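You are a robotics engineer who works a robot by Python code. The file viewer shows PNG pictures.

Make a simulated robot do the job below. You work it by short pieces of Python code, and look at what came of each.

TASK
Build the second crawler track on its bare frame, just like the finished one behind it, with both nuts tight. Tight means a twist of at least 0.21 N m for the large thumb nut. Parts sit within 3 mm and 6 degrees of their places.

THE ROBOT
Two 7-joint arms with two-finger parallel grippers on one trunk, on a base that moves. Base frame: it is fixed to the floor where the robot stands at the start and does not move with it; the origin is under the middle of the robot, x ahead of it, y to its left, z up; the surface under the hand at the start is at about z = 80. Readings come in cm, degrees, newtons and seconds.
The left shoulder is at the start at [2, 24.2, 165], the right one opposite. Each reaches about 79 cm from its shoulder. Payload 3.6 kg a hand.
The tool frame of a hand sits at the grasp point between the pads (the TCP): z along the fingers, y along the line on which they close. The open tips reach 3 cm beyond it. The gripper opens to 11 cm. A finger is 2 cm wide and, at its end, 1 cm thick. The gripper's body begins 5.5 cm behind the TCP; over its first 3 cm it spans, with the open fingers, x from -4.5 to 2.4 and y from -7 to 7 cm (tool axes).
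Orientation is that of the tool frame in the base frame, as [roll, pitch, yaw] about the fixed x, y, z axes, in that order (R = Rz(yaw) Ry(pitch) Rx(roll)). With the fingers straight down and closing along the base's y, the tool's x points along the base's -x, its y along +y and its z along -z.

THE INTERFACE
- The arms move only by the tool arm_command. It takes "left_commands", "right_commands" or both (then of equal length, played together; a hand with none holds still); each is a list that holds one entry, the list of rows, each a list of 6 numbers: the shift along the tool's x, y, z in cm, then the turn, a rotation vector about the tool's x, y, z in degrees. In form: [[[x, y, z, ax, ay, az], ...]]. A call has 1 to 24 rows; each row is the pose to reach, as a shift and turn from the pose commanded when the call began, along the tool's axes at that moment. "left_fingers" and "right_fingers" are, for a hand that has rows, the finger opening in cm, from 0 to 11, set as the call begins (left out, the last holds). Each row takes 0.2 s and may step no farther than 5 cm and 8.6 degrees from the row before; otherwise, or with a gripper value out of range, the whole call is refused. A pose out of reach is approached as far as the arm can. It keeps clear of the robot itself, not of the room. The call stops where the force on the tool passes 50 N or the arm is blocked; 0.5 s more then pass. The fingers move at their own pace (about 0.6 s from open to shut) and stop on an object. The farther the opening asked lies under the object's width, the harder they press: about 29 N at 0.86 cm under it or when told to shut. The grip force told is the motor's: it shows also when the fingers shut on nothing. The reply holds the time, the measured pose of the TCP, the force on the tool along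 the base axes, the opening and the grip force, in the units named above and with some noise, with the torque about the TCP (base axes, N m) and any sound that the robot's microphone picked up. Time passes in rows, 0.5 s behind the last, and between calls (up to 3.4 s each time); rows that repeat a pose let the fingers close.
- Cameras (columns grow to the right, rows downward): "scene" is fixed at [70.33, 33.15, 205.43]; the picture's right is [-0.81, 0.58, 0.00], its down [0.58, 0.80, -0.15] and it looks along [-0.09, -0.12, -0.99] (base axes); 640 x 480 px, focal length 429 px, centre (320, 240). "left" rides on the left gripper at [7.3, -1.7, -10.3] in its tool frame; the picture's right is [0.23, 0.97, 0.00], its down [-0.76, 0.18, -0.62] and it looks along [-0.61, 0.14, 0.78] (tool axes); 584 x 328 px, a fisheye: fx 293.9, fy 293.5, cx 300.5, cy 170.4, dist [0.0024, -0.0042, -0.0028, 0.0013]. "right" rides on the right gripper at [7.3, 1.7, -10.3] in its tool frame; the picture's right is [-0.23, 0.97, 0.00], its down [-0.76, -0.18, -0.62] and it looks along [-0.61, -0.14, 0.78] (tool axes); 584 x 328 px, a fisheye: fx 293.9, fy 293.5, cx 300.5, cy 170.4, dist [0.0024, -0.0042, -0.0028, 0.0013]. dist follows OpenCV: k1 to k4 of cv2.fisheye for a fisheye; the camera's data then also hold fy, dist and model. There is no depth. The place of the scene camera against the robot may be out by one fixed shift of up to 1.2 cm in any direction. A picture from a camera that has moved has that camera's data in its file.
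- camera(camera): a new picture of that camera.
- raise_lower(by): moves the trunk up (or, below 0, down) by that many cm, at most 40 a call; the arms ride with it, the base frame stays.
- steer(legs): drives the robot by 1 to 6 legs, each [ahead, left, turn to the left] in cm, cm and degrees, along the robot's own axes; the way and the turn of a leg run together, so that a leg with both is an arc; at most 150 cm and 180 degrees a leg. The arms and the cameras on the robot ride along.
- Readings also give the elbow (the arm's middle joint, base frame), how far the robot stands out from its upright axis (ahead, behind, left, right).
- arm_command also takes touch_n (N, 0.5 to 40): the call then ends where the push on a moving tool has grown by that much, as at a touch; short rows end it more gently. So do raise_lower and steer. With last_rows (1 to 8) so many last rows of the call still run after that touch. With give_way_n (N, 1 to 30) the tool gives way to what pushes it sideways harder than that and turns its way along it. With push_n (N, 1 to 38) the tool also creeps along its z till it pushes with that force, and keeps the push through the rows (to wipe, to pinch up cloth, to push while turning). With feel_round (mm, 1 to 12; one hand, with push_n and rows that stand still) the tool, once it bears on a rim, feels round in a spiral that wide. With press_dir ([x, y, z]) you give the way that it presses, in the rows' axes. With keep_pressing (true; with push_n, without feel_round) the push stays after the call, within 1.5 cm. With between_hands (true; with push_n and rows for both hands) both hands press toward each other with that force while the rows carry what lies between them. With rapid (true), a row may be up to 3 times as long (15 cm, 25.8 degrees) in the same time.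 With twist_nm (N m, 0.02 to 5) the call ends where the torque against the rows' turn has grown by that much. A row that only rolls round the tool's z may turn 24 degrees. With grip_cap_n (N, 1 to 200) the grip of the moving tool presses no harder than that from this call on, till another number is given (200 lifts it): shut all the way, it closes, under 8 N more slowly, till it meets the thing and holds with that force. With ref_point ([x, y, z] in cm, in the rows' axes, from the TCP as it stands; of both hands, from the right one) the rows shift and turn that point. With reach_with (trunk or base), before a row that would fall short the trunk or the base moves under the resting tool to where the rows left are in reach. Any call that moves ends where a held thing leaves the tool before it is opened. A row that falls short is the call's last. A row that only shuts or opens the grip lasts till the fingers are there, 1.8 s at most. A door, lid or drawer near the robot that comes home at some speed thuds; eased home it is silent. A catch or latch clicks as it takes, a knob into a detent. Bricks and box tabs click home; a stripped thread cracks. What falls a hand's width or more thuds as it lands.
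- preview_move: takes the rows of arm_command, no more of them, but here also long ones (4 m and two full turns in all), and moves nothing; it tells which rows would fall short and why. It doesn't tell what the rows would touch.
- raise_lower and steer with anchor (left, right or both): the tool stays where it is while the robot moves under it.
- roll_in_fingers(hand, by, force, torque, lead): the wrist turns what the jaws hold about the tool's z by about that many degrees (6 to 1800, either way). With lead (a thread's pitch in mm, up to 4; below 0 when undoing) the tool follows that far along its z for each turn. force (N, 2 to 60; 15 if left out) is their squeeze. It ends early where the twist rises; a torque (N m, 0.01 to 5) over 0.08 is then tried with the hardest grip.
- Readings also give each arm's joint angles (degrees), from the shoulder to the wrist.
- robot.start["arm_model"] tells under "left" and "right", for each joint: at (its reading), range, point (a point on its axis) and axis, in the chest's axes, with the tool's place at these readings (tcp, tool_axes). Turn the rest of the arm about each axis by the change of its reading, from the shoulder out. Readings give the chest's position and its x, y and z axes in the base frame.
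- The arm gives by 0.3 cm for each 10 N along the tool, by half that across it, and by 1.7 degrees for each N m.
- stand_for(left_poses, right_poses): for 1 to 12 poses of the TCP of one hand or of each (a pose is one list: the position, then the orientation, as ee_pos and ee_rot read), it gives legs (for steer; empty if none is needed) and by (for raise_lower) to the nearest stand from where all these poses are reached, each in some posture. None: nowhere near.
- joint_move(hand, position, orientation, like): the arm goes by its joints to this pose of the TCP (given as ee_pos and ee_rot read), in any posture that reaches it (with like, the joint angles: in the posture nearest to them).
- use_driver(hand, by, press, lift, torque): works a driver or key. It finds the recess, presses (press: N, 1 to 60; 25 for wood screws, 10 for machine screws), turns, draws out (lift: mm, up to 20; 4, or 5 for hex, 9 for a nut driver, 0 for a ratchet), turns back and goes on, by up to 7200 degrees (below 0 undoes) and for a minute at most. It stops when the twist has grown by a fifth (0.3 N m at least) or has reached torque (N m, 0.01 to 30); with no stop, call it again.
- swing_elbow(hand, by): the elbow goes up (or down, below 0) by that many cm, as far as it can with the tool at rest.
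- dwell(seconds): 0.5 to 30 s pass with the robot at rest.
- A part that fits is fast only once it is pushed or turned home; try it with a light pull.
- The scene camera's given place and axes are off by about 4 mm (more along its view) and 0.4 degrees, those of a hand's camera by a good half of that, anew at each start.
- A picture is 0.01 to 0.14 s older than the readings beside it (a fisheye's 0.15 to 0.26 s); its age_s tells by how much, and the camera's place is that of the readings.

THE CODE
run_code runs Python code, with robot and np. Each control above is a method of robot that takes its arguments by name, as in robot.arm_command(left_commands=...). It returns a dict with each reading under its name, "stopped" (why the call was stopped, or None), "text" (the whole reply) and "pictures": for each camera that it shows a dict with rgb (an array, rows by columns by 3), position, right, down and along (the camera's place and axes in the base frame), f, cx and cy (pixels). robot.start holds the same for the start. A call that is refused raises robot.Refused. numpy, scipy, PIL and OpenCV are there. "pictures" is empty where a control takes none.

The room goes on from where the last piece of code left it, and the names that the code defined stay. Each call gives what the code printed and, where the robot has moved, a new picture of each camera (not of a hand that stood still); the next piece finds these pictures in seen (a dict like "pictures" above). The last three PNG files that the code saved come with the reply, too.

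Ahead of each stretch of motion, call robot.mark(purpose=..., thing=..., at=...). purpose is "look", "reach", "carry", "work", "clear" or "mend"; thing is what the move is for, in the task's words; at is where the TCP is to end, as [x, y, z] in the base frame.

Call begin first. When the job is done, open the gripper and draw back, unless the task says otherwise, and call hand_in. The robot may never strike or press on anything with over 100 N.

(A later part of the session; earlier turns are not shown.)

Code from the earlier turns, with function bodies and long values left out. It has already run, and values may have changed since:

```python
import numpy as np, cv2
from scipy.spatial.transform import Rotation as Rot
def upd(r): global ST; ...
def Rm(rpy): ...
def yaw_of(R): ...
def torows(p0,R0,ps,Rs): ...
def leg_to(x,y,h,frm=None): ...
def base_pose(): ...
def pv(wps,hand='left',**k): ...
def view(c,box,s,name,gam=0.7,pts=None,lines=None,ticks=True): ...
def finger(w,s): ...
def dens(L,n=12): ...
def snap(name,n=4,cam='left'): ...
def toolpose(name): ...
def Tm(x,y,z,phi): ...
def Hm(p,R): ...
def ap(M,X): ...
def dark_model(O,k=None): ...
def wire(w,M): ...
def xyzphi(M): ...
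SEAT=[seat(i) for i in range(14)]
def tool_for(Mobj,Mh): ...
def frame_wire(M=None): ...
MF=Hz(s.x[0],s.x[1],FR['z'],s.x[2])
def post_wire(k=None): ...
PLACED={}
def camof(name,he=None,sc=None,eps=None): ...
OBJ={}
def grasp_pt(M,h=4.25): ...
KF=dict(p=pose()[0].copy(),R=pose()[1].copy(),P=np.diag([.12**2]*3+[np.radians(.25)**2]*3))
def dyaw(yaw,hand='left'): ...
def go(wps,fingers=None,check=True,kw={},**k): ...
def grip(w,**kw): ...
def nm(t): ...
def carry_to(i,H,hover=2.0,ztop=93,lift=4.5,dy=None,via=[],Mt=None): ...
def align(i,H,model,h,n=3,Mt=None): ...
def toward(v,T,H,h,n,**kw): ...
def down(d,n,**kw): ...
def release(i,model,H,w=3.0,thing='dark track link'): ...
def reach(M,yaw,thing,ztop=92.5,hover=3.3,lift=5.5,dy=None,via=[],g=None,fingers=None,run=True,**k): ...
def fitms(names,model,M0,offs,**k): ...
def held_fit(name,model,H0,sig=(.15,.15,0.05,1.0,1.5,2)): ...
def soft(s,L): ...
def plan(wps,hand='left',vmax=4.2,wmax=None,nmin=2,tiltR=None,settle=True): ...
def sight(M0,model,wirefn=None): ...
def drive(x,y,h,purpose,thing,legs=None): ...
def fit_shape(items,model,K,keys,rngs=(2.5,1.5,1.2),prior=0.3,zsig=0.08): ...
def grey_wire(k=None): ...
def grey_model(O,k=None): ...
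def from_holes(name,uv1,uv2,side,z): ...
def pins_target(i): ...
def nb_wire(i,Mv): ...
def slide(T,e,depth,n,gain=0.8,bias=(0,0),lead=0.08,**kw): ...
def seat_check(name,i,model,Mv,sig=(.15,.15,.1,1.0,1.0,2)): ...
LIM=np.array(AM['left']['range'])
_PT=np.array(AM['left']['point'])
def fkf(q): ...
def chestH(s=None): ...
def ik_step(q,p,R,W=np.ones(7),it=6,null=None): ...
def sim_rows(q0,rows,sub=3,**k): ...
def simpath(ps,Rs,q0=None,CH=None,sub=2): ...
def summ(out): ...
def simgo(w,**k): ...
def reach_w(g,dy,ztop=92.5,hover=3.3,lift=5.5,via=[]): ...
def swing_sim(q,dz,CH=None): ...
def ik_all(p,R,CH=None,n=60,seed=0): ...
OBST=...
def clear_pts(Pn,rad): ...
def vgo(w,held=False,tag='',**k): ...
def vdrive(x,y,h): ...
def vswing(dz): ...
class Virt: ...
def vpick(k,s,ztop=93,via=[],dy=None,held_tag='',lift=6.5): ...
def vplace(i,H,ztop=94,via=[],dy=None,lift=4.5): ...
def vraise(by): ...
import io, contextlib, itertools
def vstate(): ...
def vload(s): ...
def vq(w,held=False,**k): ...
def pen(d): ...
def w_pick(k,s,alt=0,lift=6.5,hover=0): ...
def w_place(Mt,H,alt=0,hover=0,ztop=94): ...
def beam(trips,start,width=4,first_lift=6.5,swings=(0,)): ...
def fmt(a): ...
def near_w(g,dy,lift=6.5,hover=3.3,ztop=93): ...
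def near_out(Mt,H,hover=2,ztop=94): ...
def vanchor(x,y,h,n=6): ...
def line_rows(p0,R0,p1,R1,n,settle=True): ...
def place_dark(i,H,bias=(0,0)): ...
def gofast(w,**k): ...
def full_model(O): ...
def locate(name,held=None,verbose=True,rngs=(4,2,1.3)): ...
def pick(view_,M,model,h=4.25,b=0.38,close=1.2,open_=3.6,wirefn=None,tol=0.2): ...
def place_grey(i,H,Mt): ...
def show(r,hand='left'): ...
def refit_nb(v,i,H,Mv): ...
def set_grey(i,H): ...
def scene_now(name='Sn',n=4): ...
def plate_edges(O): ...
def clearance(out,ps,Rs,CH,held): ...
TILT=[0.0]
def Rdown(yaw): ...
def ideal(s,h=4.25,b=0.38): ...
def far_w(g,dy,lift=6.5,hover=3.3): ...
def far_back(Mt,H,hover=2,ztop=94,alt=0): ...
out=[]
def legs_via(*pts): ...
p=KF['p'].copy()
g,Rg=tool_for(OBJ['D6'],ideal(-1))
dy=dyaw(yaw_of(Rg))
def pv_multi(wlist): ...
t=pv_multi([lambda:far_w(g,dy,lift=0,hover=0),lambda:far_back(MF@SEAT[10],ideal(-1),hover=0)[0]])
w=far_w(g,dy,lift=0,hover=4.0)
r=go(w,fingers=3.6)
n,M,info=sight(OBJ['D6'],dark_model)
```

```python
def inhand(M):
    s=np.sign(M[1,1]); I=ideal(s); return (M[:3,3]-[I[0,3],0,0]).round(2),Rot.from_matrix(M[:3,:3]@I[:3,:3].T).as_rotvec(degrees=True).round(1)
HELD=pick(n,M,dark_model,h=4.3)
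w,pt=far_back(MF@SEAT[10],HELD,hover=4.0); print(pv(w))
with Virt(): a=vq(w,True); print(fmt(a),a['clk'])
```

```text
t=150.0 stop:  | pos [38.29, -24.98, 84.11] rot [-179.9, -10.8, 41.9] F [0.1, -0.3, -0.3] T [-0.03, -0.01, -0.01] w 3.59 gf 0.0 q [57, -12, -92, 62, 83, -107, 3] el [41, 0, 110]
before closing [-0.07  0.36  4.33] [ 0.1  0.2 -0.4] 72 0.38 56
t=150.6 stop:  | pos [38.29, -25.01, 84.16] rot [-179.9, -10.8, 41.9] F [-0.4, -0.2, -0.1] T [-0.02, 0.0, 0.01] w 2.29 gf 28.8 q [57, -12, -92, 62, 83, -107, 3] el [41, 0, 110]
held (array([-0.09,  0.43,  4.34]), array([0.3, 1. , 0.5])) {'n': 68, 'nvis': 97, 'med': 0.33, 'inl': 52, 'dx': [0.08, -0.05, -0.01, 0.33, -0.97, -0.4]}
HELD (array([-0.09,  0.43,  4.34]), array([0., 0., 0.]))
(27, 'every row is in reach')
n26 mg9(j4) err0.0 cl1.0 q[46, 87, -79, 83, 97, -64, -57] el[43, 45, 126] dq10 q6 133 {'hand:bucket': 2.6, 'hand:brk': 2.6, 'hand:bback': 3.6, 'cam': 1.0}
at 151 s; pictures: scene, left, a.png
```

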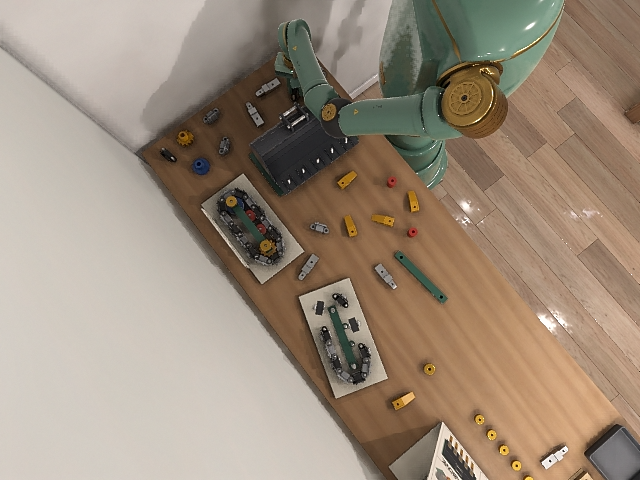

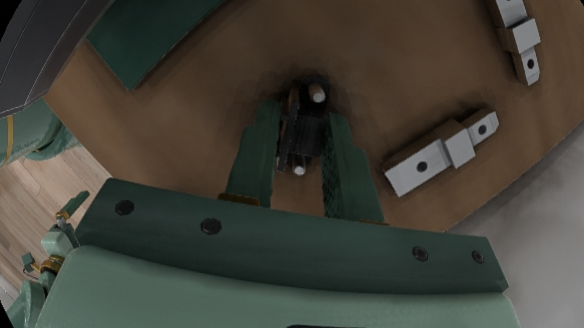

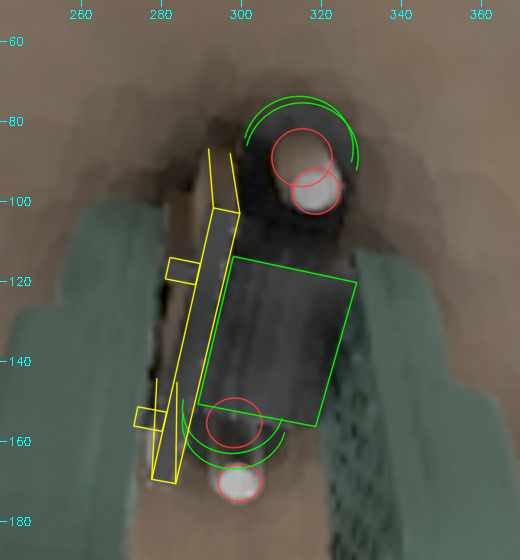

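```python
robot.mark(purpose='carry',thing='dark track link',at=list(pt.round(1)))
w[-1][2]=pt[2]+2.9
r=go(w)
v,Mv,T,e=align(10,HELD,dark_model,0); Hh=held_fit(v,dark_model,HELD)
Ht=Hm(*toolpose(v))
view(camof(v),(240,20,440,220),5,'b.png',gam=0.6,lines=wire(post_wire()[6:12],Mv)+frame_wire(Mv)+[(ap(Ht,dens(l)),c) for l,c in finger(2.29,1)])
```

```text
t=157.3 stop:  | pos [65.53, 42.31, 88.45] rot [-179.9, -11.1, 75.1] F [-0.8, -0.6, -0.1] T [0.03, -0.02, -0.03] w 2.29 gf 29.1 q [47, 86, -82, 81, 96, -62, -57] el [43, 45, 125]
   rows 27 innov [-0.13  0.03  0.16  0.12  0.07  0.09]
frame 55 50 [-0.02, 0.1, 0.09] | with links 203 165 0.33 [0.01, 0.01, 0.0]
err (array([ 0.01, -0.01,  2.99]), array([0.1, 0.1, 0.2]))
held (array([-0.06,  0.42,  4.34]), array([-0.1,  1.4,  0.1])) {'n': 56, 'nvis': 97, 'med': 0.4, 'inl': 42, 'dx': [-0.07, 0.01, 0.01, -0.05, -1.42, -0.09]}
at 157 s; pictures: scene, left, b.png
```

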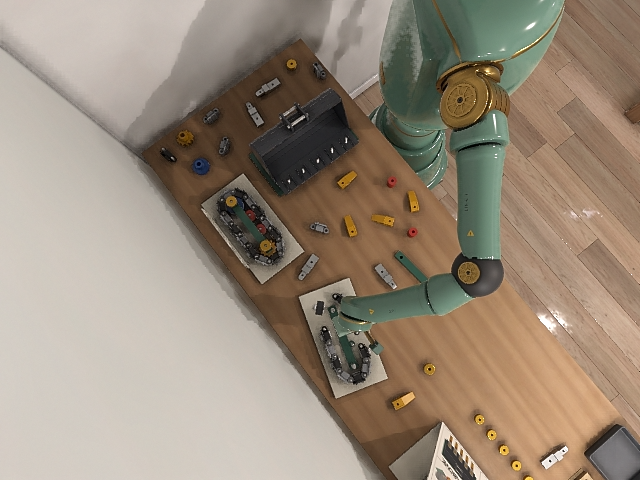

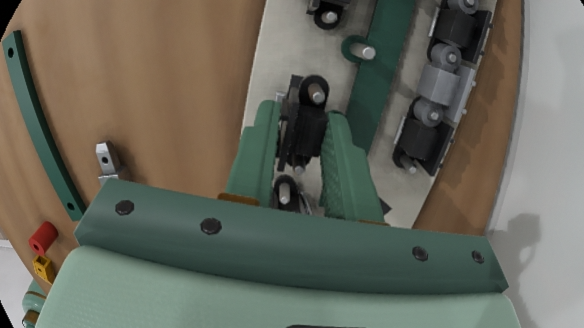

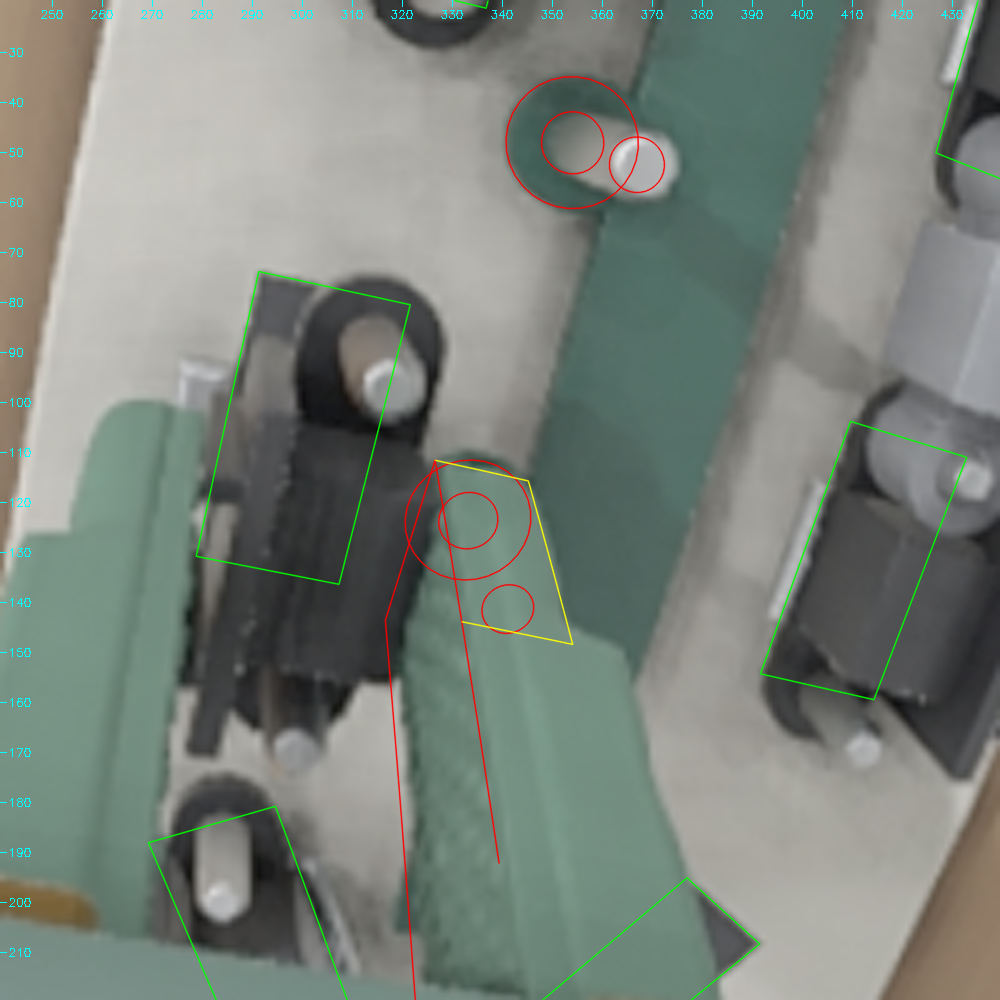

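```python
r=slide(T,e,e[0][2]-0.75,6,gain=1.0,lead=0.15,touch_n=5,bias=(0,0.1))
v,Mv,T,e=align(10,HELD,dark_model,0)
if not r['stopped'] and abs(e[0][0])<0.2 and abs(e[0][1]-0.05)<0.2:
    r=slide(T,e,e[0][2]+0.22,3,gain=0.75,lead=0.05,touch_n=7,bias=(0,0.05))
    v,Mv,T,e=align(10,HELD,dark_model,0)
view(camof(v),(240,20,440,220),4,'b.png',gam=0.6,lines=wire(post_wire()[6:12],Mv)+frame_wire(Mv))
```

```text
t=159.4 stop:  | pos [65.41, 42.23, 86.19] rot [-179.9, -11.1, 75.1] F [0.3, 0.5, -0.9] T [-0.01, 0.02, -0.01] w 2.28 gf 29.3 q [45, 83, -83, 78, 95, -59, -58] el [43, 44, 124]
frame 31 25 [-0.03, 0.05, -0.0] | with links 172 127 0.36 [-0.0, 0.0, -0.01]
err (array([-0.09,  0.15,  0.8 ]), array([ 0.1, -0. ,  0.2]))
t=161.1 stop: stopped in row 5 (left hand): the force on the tool changed  | pos [65.64, 42.25, 85.51] rot [-179.9, -10.9, 75.3] F [-0.7, 0.7, 1.3] T [-0.03, -0.01, -0.01] w 2.28 gf 29.1 q [45, 82, -83, 76, 95, -58, -59] el [44, 44, 123]
frame 29 28 [0.01, 0.02, 0.03] | with links 164 118 0.41 [0.02, 0.0, -0.02]
err (array([ 0.01, -0.03,  0.06]), array([0.1, 0.1, 0.2]))
at 161 s; pictures: scene, left, b.png
```

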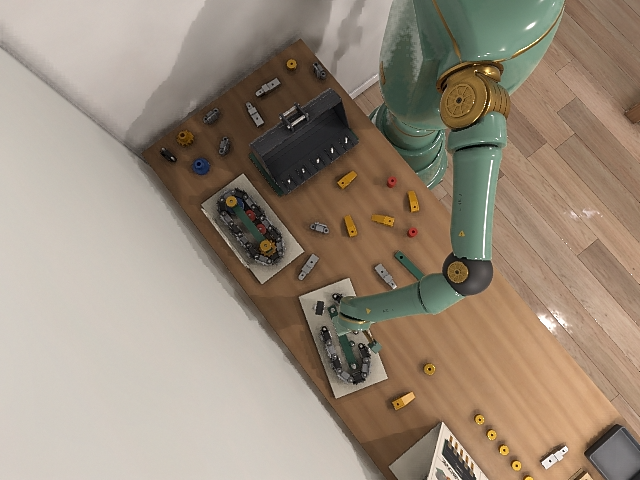

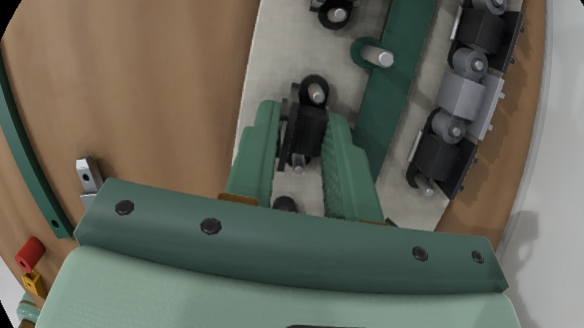

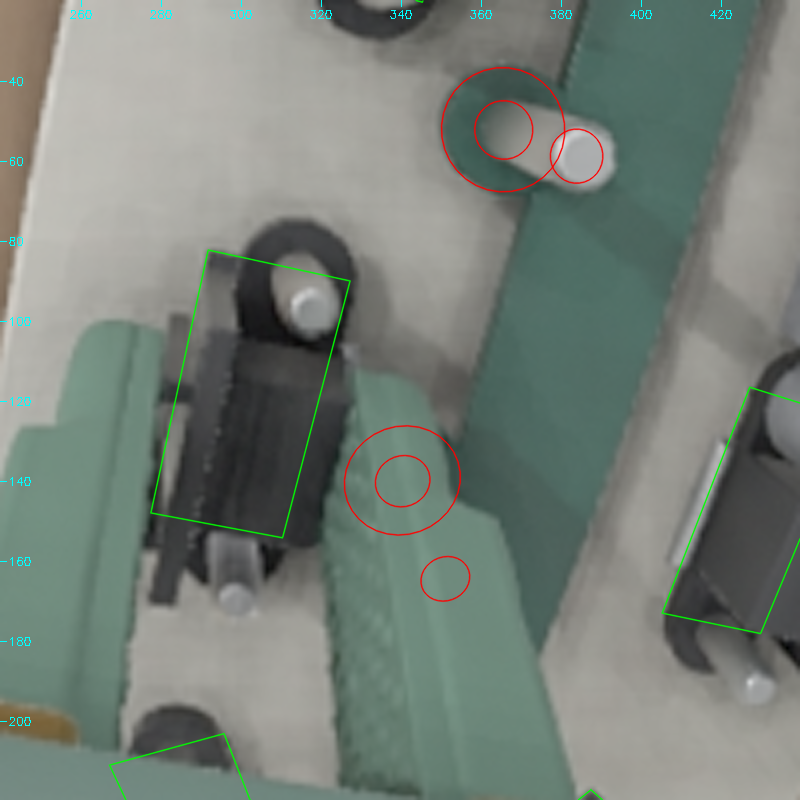

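```python
release(10,dark_model,HELD,w=2.6)
def corner_w(g,dy,lift=6.5,hover=3.3,off=(0,0.5)):
    p=KF['p']; head=[[p[0],p[1],max(p[2]+lift,93),0],[(p[0]+69)/2,p[1]-7,95,dy*.12]] if lift else []
    return head+[[min(g[0],72),-10,96,dy*.85],[g[0]+off[0]*2,g[1]+off[1]*3,92,dy],[g[0]+off[0],g[1]+off[1],g[2]+hover,dy]]
out=[]
with Virt():
    p=KF['p']; vq([[p[0],p[1],92,0],[p[0],p[1]-1,95,0]]); TILT[0]=0; s00=vstate()
    for by in (0,-5,-9):
      for st in [(9.5,-4,-50),(9.5,-4,-60),(9.5,-4,-70),(9.4,-1,-75)]:
        vload(s00)
        with contextlib.redirect_stdout(io.StringIO()):
            vq([[57,46,96-by,10]])
            if by: vraise(by)
            vdrive(*st)
        sh=ap(chestH(),_PT[1]).round(1); p1=KF['p'].round()
        g,Rg=tool_for(OBJ['D7'],ideal(1)); dy=dyaw(yaw_of(Rg)); a=vq(corner_w(g,dy,lift=0,hover=0,off=(0,0)))
        s=''
        if a['err']<0.5:
            b=vq(far_back(MF@SEAT[6],ideal(1),hover=0)[0],True); s=fmt(b)+str(b['clk'])
        print(by,st,sh,p1,round(dy),fmt(a),a['clk'],'\n      ',s)
```

```text
t=161.9 stop:  | pos [65.6, 42.36, 85.54] rot [-179.9, -10.9, 74.6] F [-2.7, -0.2, 1.3] T [-0.04, 0.01, -0.03] w 2.55 gf 0.0 q [45, 82, -83, 77, 95, -58, -59] el [44, 44, 123]
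seat 10 [0.   0.01 0.11] [-0.3 -0.4 -1.1] 65 0.34 50
0 (9.5, -4, -50) [ 31.2   7.9 128.6] [71. 21. 96.] 38 n17 mg-6(j4) err7.7 cl2.6 q[69, 7, 59, 12, -28, -84, -23] el[54, -10, 117] dq93 q6 98 {'hand:sign': 3.3, 'hand:wallR': 3.7, 'hand:wallB': 2.6} 
       
0 (9.5, -4, -60) [ 32.9   4.  128.6] [74. 10. 96.] 48 n14 mg1(j4) err4.5 cl2.6 q[68, 32, -84, 19, 112, -78, -11] el[58, -11, 116] dq31 q6 93 {'hand:sign': 2.9, 'hand:wallR': 3.7, 'hand:wallB': 2.6} 
       
0 (9.5, -4, -70) [ 33.9  -0.2 128.6] [76. -2. 96.] 58 n14 mg4(j4) err1.9 cl1.7 q[60, 44, -70, 22, 107, -78, -12] el[60, -13, 116] dq26 q6 86 {'arm:wallB': 3.9, 'hand:sign': 1.7, 'hand:wallR': 3.7, 'hand:wallB': 2.6} 
       
0 (9.4, -1, -75) [ 34.1   0.6 128.6] [76. -4. 96.] 63 n14 mg-2(j4) err1.9 cl1.9 q[59, 45, -68, 16, 109, -78, -15] el[59, -14, 116] dq31 q6 85 {'arm:wallB': 3.9, 'hand:sign': 1.9, 'hand:wallR': 3.7, 'hand:wallB': 2.6} 
       
-5 (9.5, -4, -50) [ 31.9   7.  123.5] [71. 21. 96.] 38 n17 mg2(j4) err5.2 cl2.6 q[75, 22, -76, 20, 103, -87, -6] el[57, -9, 113] dq23 q6 111 {'hand:sign': 3.3, 'hand:wallR': 3.7, 'hand:wallB': 2.6} 
       
-5 (9.5, -4, -60) [ 33.4   2.9 123.5] [74. 10. 96.] 48 n14 mg-11(j4) err1.9 cl2.6 q[67, 31, -42, 20, 79, -92, -9] el[59, -12, 112] dq38 q6 106 {'arm:wallB': 4.0, 'hand:sign': 2.9, 'hand:wallR': 3.7, 'hand:wallB': 2.6} 
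       
-5 (9.5, -4, -70) [ 34.3  -1.4 123.5] [76. -2. 96.] 58 n14 mg15(j4) err0.0 cl1.7 q[59, 49, -52, 33, 97, -89, -4] el[61, -11, 112] dq14 q6 98 {'arm:wallR': 3.8, 'arm:wallB': 3.6, 'hand:sign': 1.7, 'hand:wallR': 3.7, 'hand:wallB': 2.6} 
       n21 mg6(j2) err0.0 cl2.6 q[98, 137, -133, 64, 127, -61, -128] el[49, 26, 121] dq14 q6 99{'arm:wallR': 3.9, 'arm:wallB': 3.6, 'hand:model': 3.3, 'hand:wallR': 3.8, 'hand:wallB': 2.6}
-5 (9.4, -1, -75) [ 34.3  -0.5 123.5] [76. -4. 96.] 63 n14 mg11(j4) err0.0 cl1.9 q[59, 51, -52, 29, 99, -88, -6] el[61, -12, 112] dq15 q6 95 {'arm:wallR': 3.8, 'arm:wallB': 3.6, 'hand:sign': 1.9, 'hand:wallR': 3.7, 'hand:wallB': 2.6} 
       n21 mg1(j2) err0.0 cl2.6 q[97, 142, -132, 66, 125, -61, -125] el[48, 27, 121] dq15 q6 97{'arm:wallR': 3.9, 'arm:wallB': 3.6, 'hand:model': 3.3, 'hand:wallR': 3.8, 'hand:wallB': 2.6}
-9 (9.5, -4, -50) [ 32.5   6.2 119.5] [71. 21. 96.] 38 n17 mg11(j4) err3.7 cl2.6 q[79, 27, -73, 29, 103, -93, 0] el[59, -8, 111] dq24 q6 124 {'hand:sign': 3.3, 'hand:wallR': 3.7, 'hand:wallB': 2.6} 
       
-9 (9.5, -4, -60) [ 33.9   2.  119.5] [74. 10. 96.] 48 n14 mg5(j4) err0.0 cl2.6 q[72, 33, -44, 23, 84, -97, -5] el[60, -12, 109] dq15 q6 119 {'arm:wallR': 3.8, 'arm:wallB': 3.6, 'hand:sign': 2.9, 'hand:wallR': 3.7, 'hand:wallB': 2.6} 
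       n21 mg11(j4) err0.0 cl2.6 q[83, 127, -124, 76, 130, -58, -121] el[49, 30, 122] dq19 q6 124{'arm:wallR': 3.9, 'arm:wallB': 3.6, 'hand:model': 3.3, 'hand:wallR': 3.8, 'hand:wallB': 2.6}
-9 (9.5, -4, -70) [ 34.6  -2.3 119.5] [76. -2. 96.] 58 n14 mg27(j2) err0.0 cl1.7 q[55, 55, -40, 48, 95, -100, 6] el[63, -9, 108] dq12 q6 109 {'arm:wallR': 3.8, 'arm:wallB': 3.6, 'hand:sign': 1.7, 'hand:wallR': 3.7, 'hand:wallB': 2.6} 
       n21 mg1(j2) err0.0 cl2.6 q[96, 141, -124, 68, 125, -69, -124] el[47, 27, 119] dq15 q6 110{'arm:wallR': 3.9, 'arm:wallB': 3.6, 'hand:model': 3.3, 'hand:wallR': 3.8, 'hand:wallB': 2.6}
-9 (9.4, -1, -75) [ 34.6  -1.5 119.5] [76. -4. 96.] 63 n14 mg27(j2) err0.0 cl1.9 q[53, 58, -39, 45, 97, -98, 5] el[63, -9, 108] dq12 q6 105 {'arm:wallR': 3.8, 'arm:wallB': 3.6, 'hand:sign': 1.9, 'hand:wallR': 3.7, 'hand:wallB': 2.6} 
       n21 mg1(j2) err0.0 cl2.6 q[88, 141, -132, 70, 136, -58, -130] el[49, 26, 122] dq22 q6 107{'arm:wallR': 3.9, 'arm:wallB': 3.6, 'hand:model': 3.3, 'hand:wallR': 3.8, 'hand:wallB': 2.6}
at 162 s; pictures: scene
```

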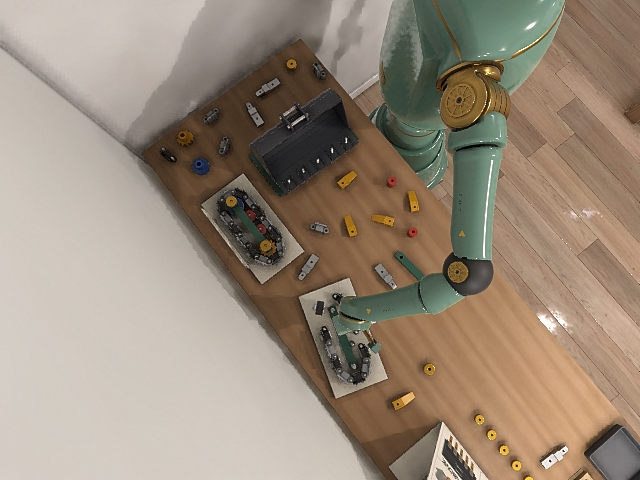

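```python
TILT[0]=0
g=grasp_pt(OBJ['G3']); dy=dyaw(xyzphi(OBJ['G3'])[3]-90); p=KF['p'].copy()
w=[[p[0]-0.05,p[1],p[2]+3,0],[p[0]-0.1,p[1],p[2]+6.5,0],[p[0]-2.5,p[1]-5,92.5,dy*.15],[g[0]+1,g[1]+4,91,dy*.97],[g[0],g[1],89,dy],[g[0],g[1],87.4,dy]]
with Virt():
    a=vq(w); print(fmt(a),a['clk']); vq([[*g,0]]); a=vq(carry_to(11,ideal(-1),ztop=93,hover=0)[0],True); print(fmt(a),a['clk'])
robot.mark(purpose='reach',thing='grey track link',at=list(g.round(1)))
r=go(w,vmax=3.5)
n,M,info=sight(OBJ['G3'],grey_model,grey_wire)
if info['inl']>80:
    HELD=pick(n,M,grey_model,h=4.3,wirefn=grey_wire)
    scene_now(); view(camof('Sn'),(290,270,400,400),6,'b.png',gam=0.7)
```

```text
n12 mg34(j4) err0.0 cl4.0 q[50, 67, -79, 108, 86, -80, 43] el[48, 38, 119] dq15 q6 84 {}
n13 mg32(j4) err0.0 cl4.0 q[43, 79, -82, 56, 125, -59, -91] el[44, 43, 122] dq17 q6 81 {}
t=165.8 stop:  | pos [57.39, 14.3, 87.35] rot [-179.8, 0.0, 127.3] F [0.8, 0.5, -0.5] T [-0.01, 0.01, 0.0] w 2.57 gf 0.0 q [50, 67, -80, 109, 86, -79, 43] el [48, 39, 119]
   rows 14 innov [-0.12  0.15 -0.05 -0.12  0.16 -0.07]
seen [  57.75   14.54   79.93 -142.5 ] {'n': 138, 'nvis': 153, 'med': 0.25, 'inl': 117, 'dx': [0.17, -0.05, 0.1, 0.06, 0.02, 0.13]}
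t=167.3 stop:  | pos [57.47, 14.28, 84.24] rot [-179.8, 0.0, 127.3] F [-0.8, -0.3, -1.4] T [-0.02, -0.02, -0.03] w 3.59 gf 0.2 q [47, 65, -80, 104, 82, -75, 41] el [48, 37, 117]
before closing [-0.07  0.23  4.33] [-0.1  0.1 -0.1] 129 0.19 110
t=167.8 stop:  | pos [57.49, 14.28, 84.27] rot [-179.8, 0.0, 127.3] F [-0.6, 0.7, 0.1] T [0.01, 0.04, 0.01] w 2.28 gf 29.3 q [47, 65, -80, 104, 83, -75, 41] el [48, 38, 117]
held (array([-0.13,  0.39,  4.31]), array([0.6, 0.5, 0.1])) {'n': 113, 'nvis': 138, 'med': 0.19, 'inl': 95, 'dx': [-0.06, -0.01, 0.02, 0.64, -0.48, -0.09]}
HELD (array([-0.13,  0.39,  4.31]), array([0., 0., 0.]))
at 168 s; pictures: scene, left, c.png, a.png, b.png
```

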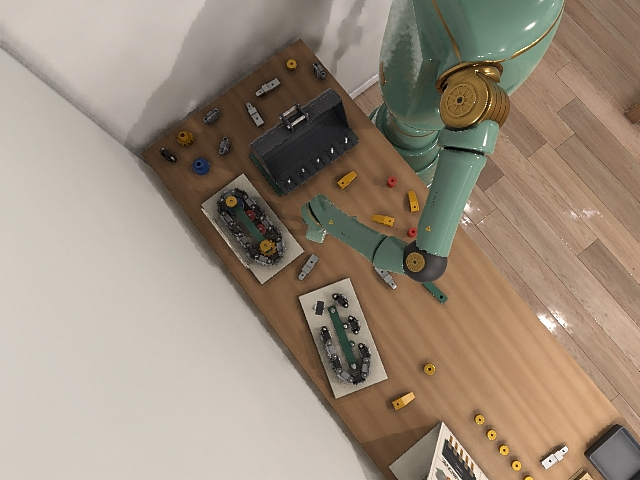

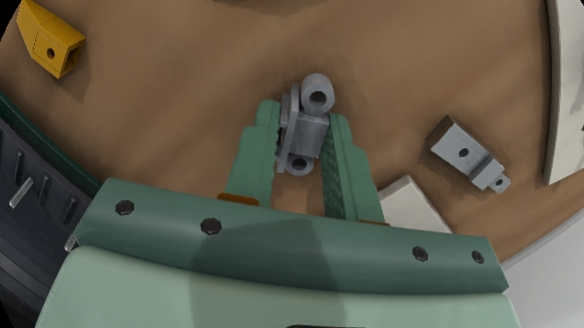

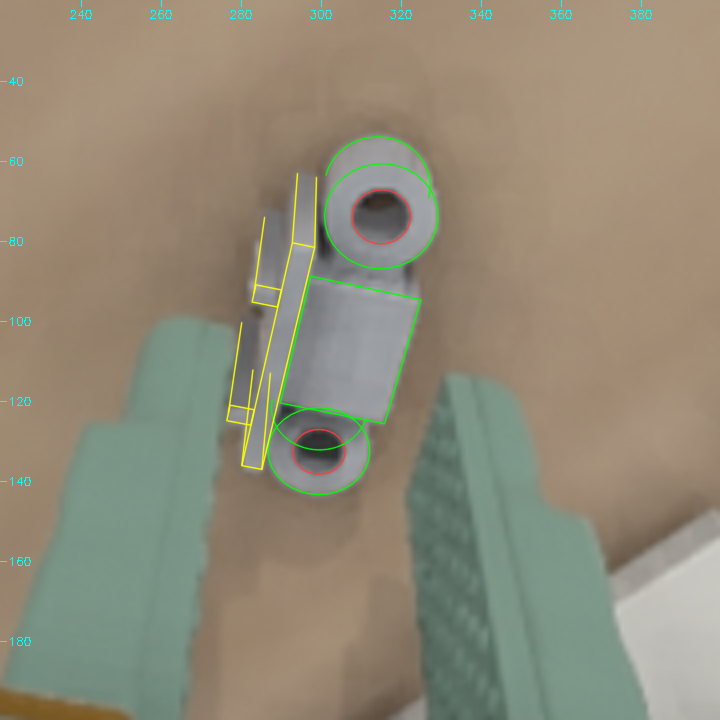

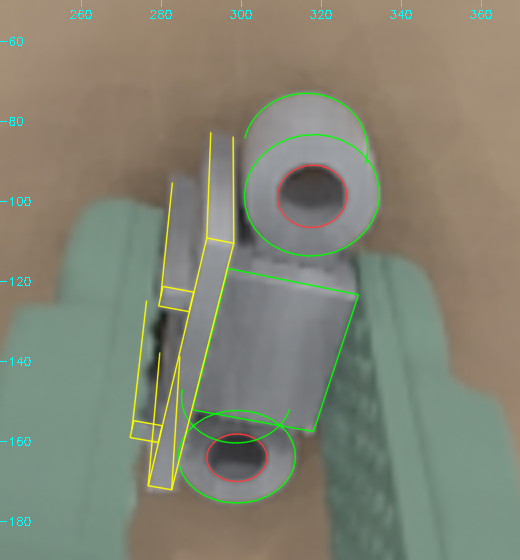

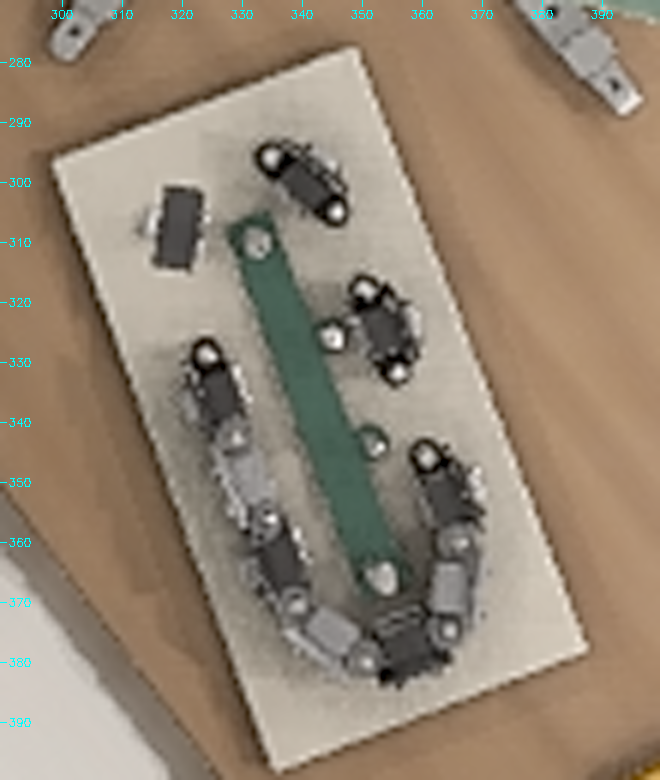

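```python
def place_grey(i,H,Mt,bias=(0,-0.02)):
    v,Mv,T,e=align(i,H,grey_model,0,Mt=Mt)
    slide(T,e,e[0][2]-2.9,2,gain=0.7,bias=bias,lead=0.3)
    v,Mv,T,e=align(i,H,grey_model,0,Mt=Mt)
    if np.linalg.norm(e[0][:2])>0.17:
        slide(T,e,max(0.05,e[0][2]-2.7),1,gain=0.7,lead=0.03); v,Mv,T,e=align(i,H,grey_model,0,Mt=Mt)
    if np.linalg.norm(e[0][:2])<=0.17:
        r=slide(T,e,e[0][2]+0.22,9,gain=0.75,lead=0.1,touch_n=7,bias=(0,max(bias[1],0)))
        v,Mv,T,e=align(i,H,grey_model,0,Mt=Mt)
    view(camof(v),(220,20,400,200),4,'b.png',gam=0.55,lines=nb_wire(i,Mv))
    return v,Mv,T,e
def set_grey(i,H,**k):
    v=nm('p'); snap(v); Mv=locate(v,(H,grey_model),verbose=False); refit_nb(v,i,H,Mv); Mt=pins_target(i)
    return place_grey(i,H,Mt,**k)+(Mt,)
Mt=pins_target(11); w,pt=carry_to(11,HELD,ztop=93.5,hover=4.3,Mt=MF@Mt)
robot.mark(purpose='carry',thing='grey track link',at=list(pt.round(1)))
r=go(w)
v,Mv,T,e,Mt=set_grey(11,HELD,bias=(0,0.02))
```

```text
pins [[-2.01, -0.02], [1.98, -0.09]] apart 3.99
t=170.9 stop:  | pos [66.87, 46.84, 89.65] rot [-179.9, -0.1, 74.3] F [0.6, 0.1, -1.4] T [-0.01, 0.02, -0.04] w 2.28 gf 28.5 q [43, 85, -77, 64, 122, -64, -87] el [43, 44, 125]
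   rows 14 innov [-0.04  0.24 -0.01  0.12  0.07  0.24]
nb 10 {'n': 14, 'nvis': 20, 'med': 0.37, 'inl': 11, 'dx': [-0.04, -0.01, 0.01, 0.02, -0.02, 0.27]}
nb 12 {'n': 79, 'nvis': 95, 'med': 0.43, 'inl': 54, 'dx': [0.04, -0.01, 0.01, -0.08, 0.09, -1.09]}
pins [[-2.01, -0.02], [2.02, -0.06]] apart 4.02
frame 40 37 [0.0, 0.06, -0.07] | with links 247 205 0.3 [-0.11, -0.0, -0.01]
err (array([0.22, 0.02, 4.34]), array([ 0. , -0.1,  0. ]))
t=172.0 stop:  | pos [66.9, 46.41, 88.24] rot [180.0, -0.1, 74.5] F [-0.2, -0.5, -0.1] T [0.04, 0.03, -0.03] w 2.28 gf 28.7 q [42, 83, -77, 62, 122, -62, -87] el [43, 44, 124]
frame 28 26 [-0.0, 0.13, -0.04] | with links 232 184 0.33 [-0.11, 0.0, -0.01]
err (array([-0.07, -0.14,  2.94]), array([-0. , -0.1,  0.1]))
t=174.4 stop: stopped in row 10 (left hand): the force on the tool changed | pos [66.66, 46.65, 85.45] rot [-179.8, -0.1, 74.0] F [-0.6, -0.6, -0.1] T [0.03, -0.02, 0.01] w 2.28 gf 28.9 q [40, 80, -77, 57, 123, -60, -91] el [44, 43, 122]
frame 17 15 [0.0, 0.08, 0.03] | with links 224 166 0.38 [0.02, 0.01, 0.0]
err (array([0.  , 0.09, 0.07]), array([ 0.1, -0. , -0.4]))
at 174 s; pictures: scene, left, b.png
```

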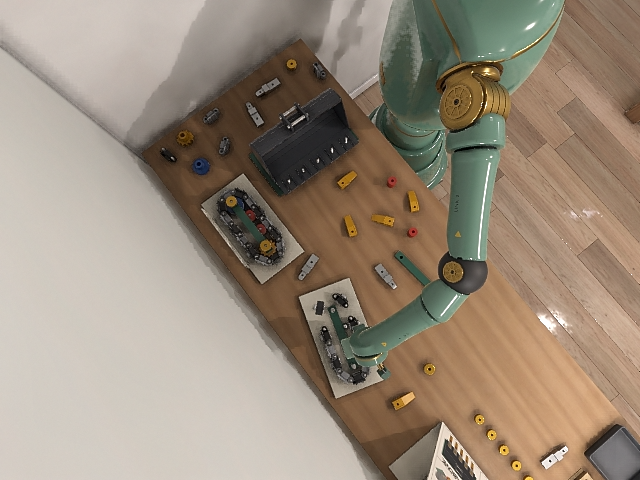

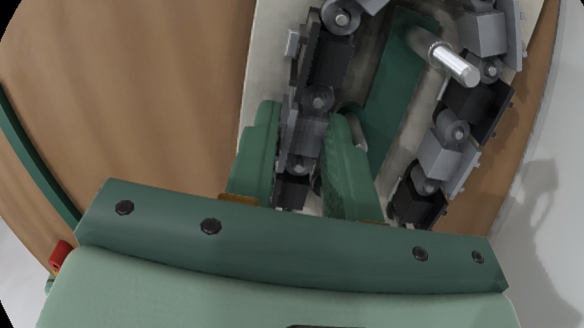

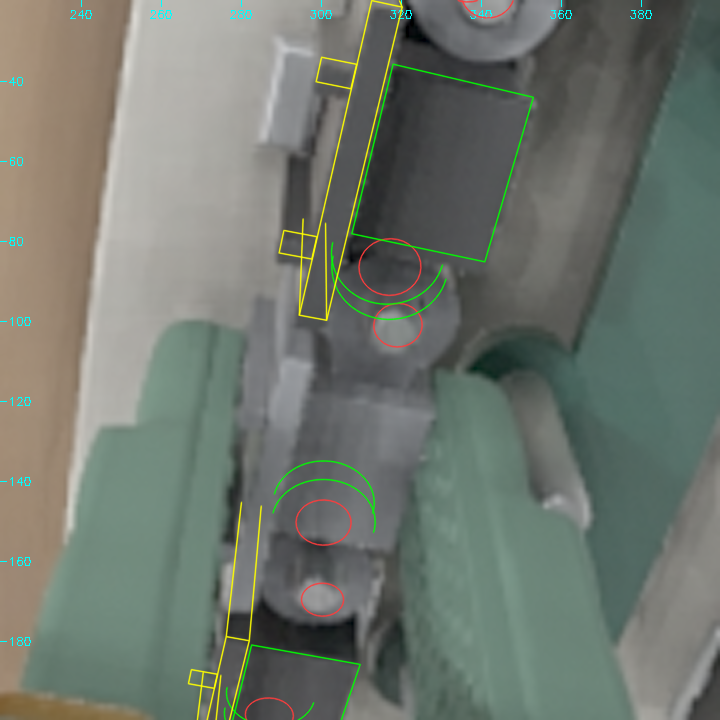

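```python
n,Mv=release(11,grey_model,HELD,w=2.6,thing='grey track link')
print(OBST if not callable(OBST) else '')
print({k:xyzphi(v) for k,v in OBJ.items()})
for i in range(14): print(i,xyzphi(MF@SEAT[i]), i in PLACED)
```

```text
t=175.2 stop:  | pos [66.78, 46.79, 85.47] rot [-179.8, -0.1, 74.0] F [0.1, -0.5, 0.0] T [-0.03, -0.04, -0.03] w 2.58 gf 0.0 q [39, 80, -77, 57, 123, -59, -92] el [44, 43, 122]
seat 11 [-0.02  0.16  0.08] [ 0.8 -0.3 -0. ] 84 0.3 73
{'bucket': ([32.5, -15.3, 79], [61.5, -8, 96]), 'bucketF': ([32.5, -8, 79], [61.5, -4, 90]), 'bucketL': ([32.5, -4, 79], [61.5, 1.5, 85]), 'brk': ([43.5, -16.0, 79], [51, -9, 98.2]), 'sign': ([80, -10, 79], [83, 13.5, 93]), 'model': ([68, -9, 79], [79, 14.5, 88]), 'leaf': ([61, 79, 79], [82, 115, 106]), 'bback': ([32.5, -16.7, 79], [61.5, -8, 92])}
{'D2': array([77.16, 69.56, 79.83, 28.05]), 'D3': array([ 46.87,  58.73,  79.95, -13.04]), 'D4': array([ 33.58,  59.19,  79.94, -99.26]), 'D5': array([ 33.91,  48.84,  79.93, -82.36]), 'D6': array([ 39.16, -24.34,  79.9 , 133.72]), 'D7': array([ 81.43, -30.18,  79.9 ,  10.95]), 'G3': array([  57.81,   14.38,   79.84, -142.63]), 'G2': array([ 32.11,  40.85,  79.78, 149.11]), 'G1': array([  56.57,   71.36,   79.84, -103.37]), 'G4': array([ 32.93,   7.91,  79.84, -26.75]), 'G5': array([ 66.52, -23.22,  79.84, 130.85]), 'G6': array([ 64.24, -33.58,  79.84,  96.42]), 'G7': array([ 28.53, -26.47,  79.84,  -2.27])}
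0 [73.52 54.51 81.04 75.03] True
1 [75.97 52.06 81.04 15.03] True
2 [ 75.97  48.2   81.04 -14.97] True
3 [ 74.94  44.33  81.04 -14.97] True
4 [ 73.9   40.47  81.04 -14.97] True
5 [ 72.87  36.61  81.04 -14.97] False
6 [ 70.94  33.26  81.04 -44.97] False
7 [  67.59   32.36   81.04 -104.97] False
8 [  65.14   34.81   81.04 -164.97] True
9 [ 65.14  38.67  81.04 165.03] False
10 [ 66.17  42.54  81.04 165.03] True
11 [ 67.21  46.4   81.04 165.03] True
12 [ 68.24  50.26  81.04 165.03] True
13 [ 70.17  53.61  81.04 135.03] True
at 175 s; pictures: scene, left
```

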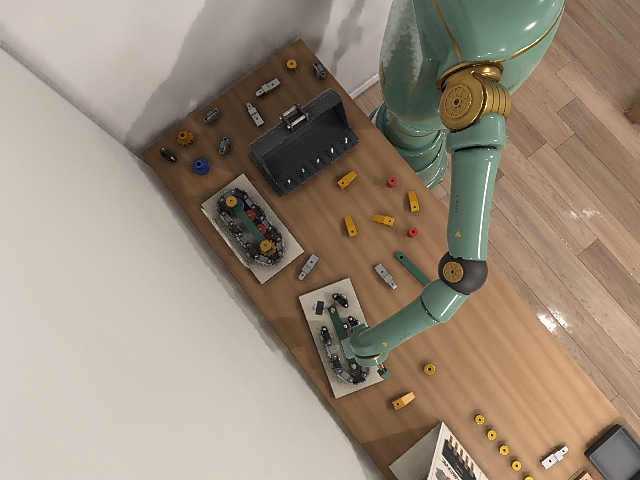

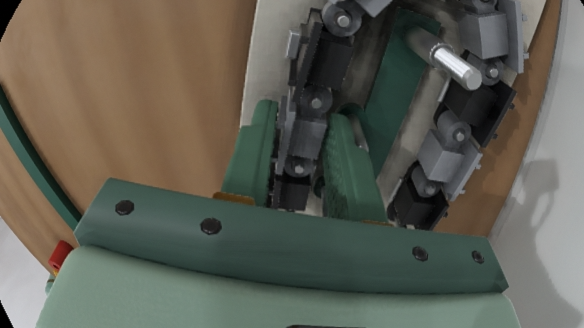

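```python
import io,contextlib
def trial(stand,by,seq,start=(58,36,104,0),verbose=True):
    res=[]
    with Virt():
        p=KF['p']; a=vq([[p[0],p[1],p[2]+3,0],[p[0],p[1],p[2]+6.5,0],list(start)]); res.append(('out',a))
        with contextlib.redirect_stdout(io.StringIO()): vdrive(*stand)
        if by: vraise(by)
        print('stand',stand,by,'tool',KF['p'].round(1),round(yaw_of(KF['R'])),'shoulder',ap(chestH(),_PT[1]).round(1))
        first=True
        for nme,s,i in seq:
            M=OBJ[nme]; M=M if np.shape(M)==(4,4) else Tm(*M); H=ideal(s); g,Rg=tool_for(M,H); dy=dyaw(yaw_of(Rg))
            w=corner_w(g,dy,lift=0 if first else 6.5,hover=0,off=(0,0)) if g[0]>55 else far_w(g,dy,hover=0)
            if first: w=w[1:]
            first=False
            a=vq(w); res.append((nme,a))
            w,pt=far_back(MF@SEAT[i],H,hover=0); a=vq(w,held=True); res.append((i,a))
    if verbose:
        for k,a in res: print('  ',k,fmt(a),a['clk'])
    return res
for stand,by in [((9.5,-4,-60),-9),((9.5,-4,-55),-9),((9.5,-4.8,-57),-12)]:
    trial(stand,by,[('D7',1,6),('G5',-1,9),('G6',-1,7),('G7',1,5)])
```

```text
stand (9.5, -4, -60) -9 tool [69.9  0.7 95. ] 42 shoulder [ 33.9   2.  119.4]
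   out n9 mg30(j4) err0.0 cl4.0 q[46, 110, -67, 114, 116, -75, -51] el[35, 48, 136] dq11 q6 75 {}
   D7 n12 mg6(j4) err0.0 cl2.6 q[72, 34, -49, 24, 88, -96, -5] el[60, -12, 109] dq15 q6 112 {'arm:wallR': 3.8, 'arm:wallB': 3.6, 'hand:sign': 3.2, 'hand:model': 2.7, 'hand:wallR': 3.7, 'hand:wallB': 2.6}
   6 n21 mg11(j4) err0.0 cl2.6 q[86, 128, -123, 76, 127, -60, -119] el[48, 30, 121] dq15 q6 120 {'arm:wallR': 3.9, 'arm:wallB': 3.6, 'hand:model': 3.3, 'hand:wallR': 3.8, 'hand:wallB': 2.6}
   G5 n19 mg12(j2) err0.0 cl2.1 q[40, 60, -42, 97, 97, -106, -19] el[62, 6, 106] dq12 q6 112 {'arm:bucket': 4.0, 'hand:bucket': 2.2, 'hand:bucketF': 3.3, 'hand:bback': 2.1}
   9 n21 mg6(j2) err0.0 cl3.1 q[82, 135, -129, 78, 133, -53, -104] el[44, 31, 123] dq14 q6 113 {'hand:bucket': 3.5, 'hand:model': 3.3, 'hand:bback': 3.1}
   G6 n23 mg7(j2) err0.0 cl-1.0 q[46, 35, -33, 82, 90, -124, -49] el[58, -5, 100] dq19 q6 133 {'arm:bucket': -1.0, 'arm:brk': 1.8, 'arm:bback': 2.6, 'arm:wallR': 1.5, 'hand:bucket': 1.0, 'hand:bucketF': 2.5, 'hand:bback': 1.0, 'hand:wallR': 0.6}
   7 n28 mg5(j5) err0.0 cl-0.6 q[51, 121, -123, 87, 159, -33, -27] el[53, 25, 128] dq28 q6 136 {'arm:bucket': -0.6, 'arm:brk': 2.3, 'arm:bback': 3.0, 'arm:wallR': 1.6, 'hand:model': 3.1, 'hand:wallR': 0.7}
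   G7 n27 mg1(j2) err38.2 cl-1.2 q[-22, 146, -34, 137, 16, 1, 85] el[58, -1, 140] dq128 q6 35 {'chest': -1.2}
   5 n28 mg0(j7) err36.5 cl0.3 q[-30, 108, -94, 90, -94, -52, 172] el[62, 14, 125] dq171 q6 52 {'chest': 0.3}
stand (9.5, -4, -55) -9 tool [69.3  6.  95. ] 47 shoulder [ 33.3   4.1 119.4]
   out n9 mg30(j4) err0.0 cl4.0 q[46, 110, -67, 114, 116, -75, -51] el[35, 48, 136] dq11 q6 75 {}
   D7 n13 mg-2(j4) err1.3 cl2.1 q[76, 25, -47, 16, 82, -95, -9] el[58, -12, 110] dq22 q6 115 {'hand:sign': 2.1, 'hand:model': 2.1, 'hand:wallR': 3.7, 'hand:wallB': 2.6}
   6 n21 mg-2(j4) err0.9 cl1.3 q[73, 119, -118, 79, 133, -53, -121] el[50, 30, 124] dq39 q6 133 {'arm:wallB': 3.9, 'hand:model': 3.3, 'hand:wallR': 3.8, 'hand:wallB': 2.6, 'cam': 1.3}
   G5 n19 mg18(j2) err0.0 cl1.1 q[38, 45, -31, 93, 94, -122, -18] el[58, 5, 101] dq19 q6 130 {'arm:bucket': 1.1, 'hand:bucket': 2.2, 'hand:bucketF': 3.3, 'hand:bback': 2.1}
   9 n21 mg13(j2) err0.0 cl2.0 q[71, 126, -126, 82, 139, -46, -106] el[46, 32, 125] dq28 q6 132 {'arm:bucket': 2.0, 'hand:bucket': 3.5, 'hand:model': 3.3, 'hand:bback': 3.1}
   G6 n23 mg12(j4) err26.9 cl0.6 q[-4, 91, 2, 132, 113, -97, -45] el[61, 20, 119] dq22 q6 97 {'arm:wallR': 2.1, 'hand:bucket': 1.0, 'hand:bucketF': 2.5, 'hand:bback': 1.0, 'hand:wallR': 0.6}
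   7 n28 mg9(j5) err26.3 cl0.7 q[41, 117, -110, 90, 155, -32, -21] el[53, 27, 129] dq27 q6 98 {'arm:wallR': 2.2, 'hand:model': 3.1, 'hand:wallR': 0.7}
   G7 n27 mg0(j1) err37.2 cl-1.3 q[-52, 140, 43, 143, 99, -64, 76] el[62, -4, 130] dq93 q6 164 {'chest': -1.3}
   5 n28 mg0(j1) err31.9 cl0.4 q[65, 112, -121, 66, -53, 52, 44] el[53, 28, 123] dq176 q6 112 {'chest': 0.4}
stand (9.5, -4.8, -57) -12 tool [69.6  3.1 92. ] 45 shoulder [ 34.    1.8 116.4]
   out n9 mg30(j4) err0.0 cl4.0 q[46, 110, -67, 114, 116, -75, -51] el[35, 48, 136] dq11 q6 75 {}
   D7 n12 mg17(j4) err0.0 cl0.5 q[73, 35, -46, 35, 89, -105, 3] el[61, -10, 106] dq14 q6 119 {'arm:wallR': 3.8, 'arm:wallB': 3.6, 'hand:sign': 2.4, 'hand:model': 0.5, 'hand:wallR': 3.7, 'hand:wallB': 2.6}
   6 n21 mg12(j2) err0.0 cl1.6 q[88, 129, -115, 79, 124, -69, -115] el[46, 31, 119] dq16 q6 128 {'arm:wallR': 3.9, 'arm:wallB': 3.6, 'hand:model': 3.3, 'hand:wallR': 3.8, 'hand:wallB': 2.6, 'cam': 1.6}
   G5 n19 mg11(j2) err0.0 cl2.1 q[42, 58, -38, 101, 102, -115, -15] el[62, 6, 102] dq13 q6 122 {'arm:bucket': 2.5, 'hand:bucket': 2.2, 'hand:bucketF': 3.3, 'hand:bback': 2.1}
   9 n21 mg5(j2) err0.0 cl3.1 q[82, 137, -121, 81, 131, -60, -100] el[42, 32, 121] dq17 q6 123 {'arm:bucket': 3.4, 'hand:bucket': 3.5, 'hand:model': 3.3, 'hand:bback': 3.1}
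   G6 n23 mg5(j2) err0.0 cl-3.8 q[48, 32, -29, 85, 95, -136, -43] el[57, -6, 97] dq25 q6 143 {'arm:bucket': -3.8, 'arm:bucketF': 0.7, 'arm:brk': -0.2, 'arm:bback': -0.8, 'arm:wallR': 1.5, 'hand:bucket': 1.0, 'hand:bucketF': 2.5, 'hand:bback': 1.0, 'hand:wallR': 0.6}
   7 n28 mg12(j1) err0.0 cl-3.5 q[-37, 31, 83, 90, 101, -133, 28] el[40, 27, 99] dq36 q6 146 {'arm:bucket': -3.5, 'arm:bucketF': 1.2, 'arm:brk': 0.2, 'arm:bback': -0.3, 'arm:wallR': 1.6, 'hand:model': 3.1, 'hand:wallR': 0.7, 'cam': 0.6}
   G7 n27 mg0(j2) err35.8 cl-2.0 q[-65, 147, -6, 141, 163, 44, -76] el[63, -10, 121] dq162 q6 152 {'arm:bucket': -2.0, 'arm:bucketF': 1.7, 'arm:brk': -1.4, 'arm:bback': 0.4, 'chest': -2.0, 'cam': -0.4}
   5 n28 mg0(j2) err36.1 cl-2.0 q[16, 116, -99, 111, -97, 0, 136] el[58, 19, 127] dq132 q6 44 {'arm:bucket': -2.0, 'arm:bucketF': 1.7, 'arm:brk': -1.3, 'arm:bback': 0.4, 'chest': -1.0}
at 175 s; pictures: none, as the robot has not moved
```

```python
M=Tm(*OBJ['G7'])
for s in (1,-1):
  for alt1 in (0,1):
    for alt in (0,1):
      with Virt():
        H=ideal(s); g,Rg=tool_for(M,H); dy=dyaw(yaw_of(Rg)); dy-=alt1*360*np.sign(dy)
        if abs(dy)>260: continue
        a=vq(far_w(g,dy,hover=0)); w,pt=far_back(MF@SEAT[9],H,hover=0,alt=alt); 
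        if abs(w[-1][3])>260: continue
        b=vq(w,held=True)
        print('s',s,'dy',round(dy),round(w[-1][3])); print('   ',fmt(a),a['clk']); print('   ',fmt(b),b['clk'])
print(LIM)
```

```text
Traceback (most recent call last):
  File "code93", line 1, in <module>
    M=Tm(*OBJ['G7'])
  File "code22", line 3, in Tm
    b=nrm(phi); a=np.array([b[1],-b[0],0]); M=np.eye(4); M[:3,:3]=np.stack([a,b,[0,0,1]],1); M[:3,3]=[x,y,z]; return M
  File "code17", line 9, in nrm
    def nrm(phi): return np.array([np.cos(np.radians(phi)),np.sin(np.radians(phi)),0])
                         ~~~~~~~~^^^^^^^^^^^^^^^^^^^^^^^^^^^^^^^^^^^^^^^^^^^^^^^^^^^^^
ValueError: setting an array element with a sequence. The requested array has an inhomogeneous shape after 1 dimensions. The detected shape was (3,) + inhomogeneous part.
at 175 s; pictures: none, as the robot has not moved
```

```python
M=OBJ['G7']
for s in (1,-1):
  for alt1 in (0,1):
    for alt in (0,1):
      with Virt():
        H=ideal(s); g,Rg=tool_for(M,H); dy=dyaw(yaw_of(Rg)); dy-=alt1*360*np.sign(dy)
        if abs(dy)>260: continue
        a=vq(far_w(g,dy,hover=0)); w,pt=far_back(MF@SEAT[9],H,hover=0,alt=alt); 
        if abs(w[-1][3])>260: continue
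        b=vq(w,held=True)
        print('s',s,'dy',round(dy),round(w[-1][3])); print('   ',fmt(a),a['clk']); print('   ',fmt(b),b['clk'])
print(LIM)
```

```text
s 1 dy 14 167
    n29 mg0(j4) err2.8 cl1.7 q[47, -13, -88, 70, 75, -105, 53] el[38, 1, 107] dq17 q6 129 {'cam': 1.7}
    n30 mg1(j4) err2.0 cl1.6 q[51, 82, -89, 77, 110, -55, 111] el[44, 44, 124] dq12 q6 134 {'chest': 1.6}
s 1 dy 14 -193
    n29 mg0(j4) err2.8 cl1.7 q[47, -13, -88, 70, 75, -105, 53] el[38, 1, 107] dq17 q6 129 {'cam': 1.7}
    n33 mg2(j4) err27.8 cl-0.4 q[-2, 69, -3, 134, 112, -127, -167] el[40, 44, 117] dq19 q6 153 {'cam': -0.4}
s -1 dy -166 167
    n30 mg1(j4) err3.2 cl3.0 q[35, -16, -72, 70, 62, -115, -133] el[33, 2, 104] dq15 q6 150 {'arm:bucket': 3.0, 'hand:wallR': 3.8, 'chest': 3.5}
    n30 mg1(j4) err2.0 cl3.3 q[34, 82, -70, 77, 107, -58, -68] el[43, 44, 123] dq18 q6 154 {'arm:bucket': 3.5, 'hand:wallR': 3.8, 'chest': 3.3}
s -1 dy -166 -193
    n30 mg1(j4) err3.2 cl3.0 q[35, -16, -72, 70, 62, -115, -133] el[33, 2, 104] dq15 q6 150 {'arm:bucket': 3.0, 'hand:wallR': 3.8, 'chest': 3.5}
    n33 mg0(j2) err60.7 cl-15.0 q[42, -23, -147, 142, 125, -162, -171] el[32, 0, 105] dq37 q6 162 {'arm:bucket': 3.5, 'hand:wallR': 3.8, 'chest': -15.0}
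s -1 dy 194 167
    n32 mg3(j4) err36.2 cl3.8 q[80, 0, -113, 40, 133, -76, 168] el[50, 3, 120] dq41 q6 129 {'hand:wallR': 3.8}
    n30 mg1(j5) err59.1 cl3.3 q[75, 134, -109, 40, 163, -76, 168] el[20, 50, 134] dq40 q6 78 {'arm:sign': 3.3, 'hand:wallR': 3.8}
s -1 dy 194 -193
    n32 mg3(j4) err36.2 cl3.8 q[80, 0, -113, 40, 133, -76, 168] el[50, 3, 120] dq41 q6 129 {'hand:wallR': 3.8}
    n33 mg0(j2) err62.8 cl-19.0 q[13, -21, -145, 40, 84, -130, 168] el[20, 7, 100] dq55 q6 130 {'arm:bucket': -0.7, 'arm:bback': 2.3, 'arm:wallR': 0.5, 'hand:wallR': 3.8, 'chest': -19.0}
[[ -66.  170.]
 [ -23.  147.]
 [-147.  147.]
 [   2.  144.]
 [-164.  164.]
 [-164.  164.]
 [-172.  172.]]
at 175 s; pictures: none, as the robot has not moved
```

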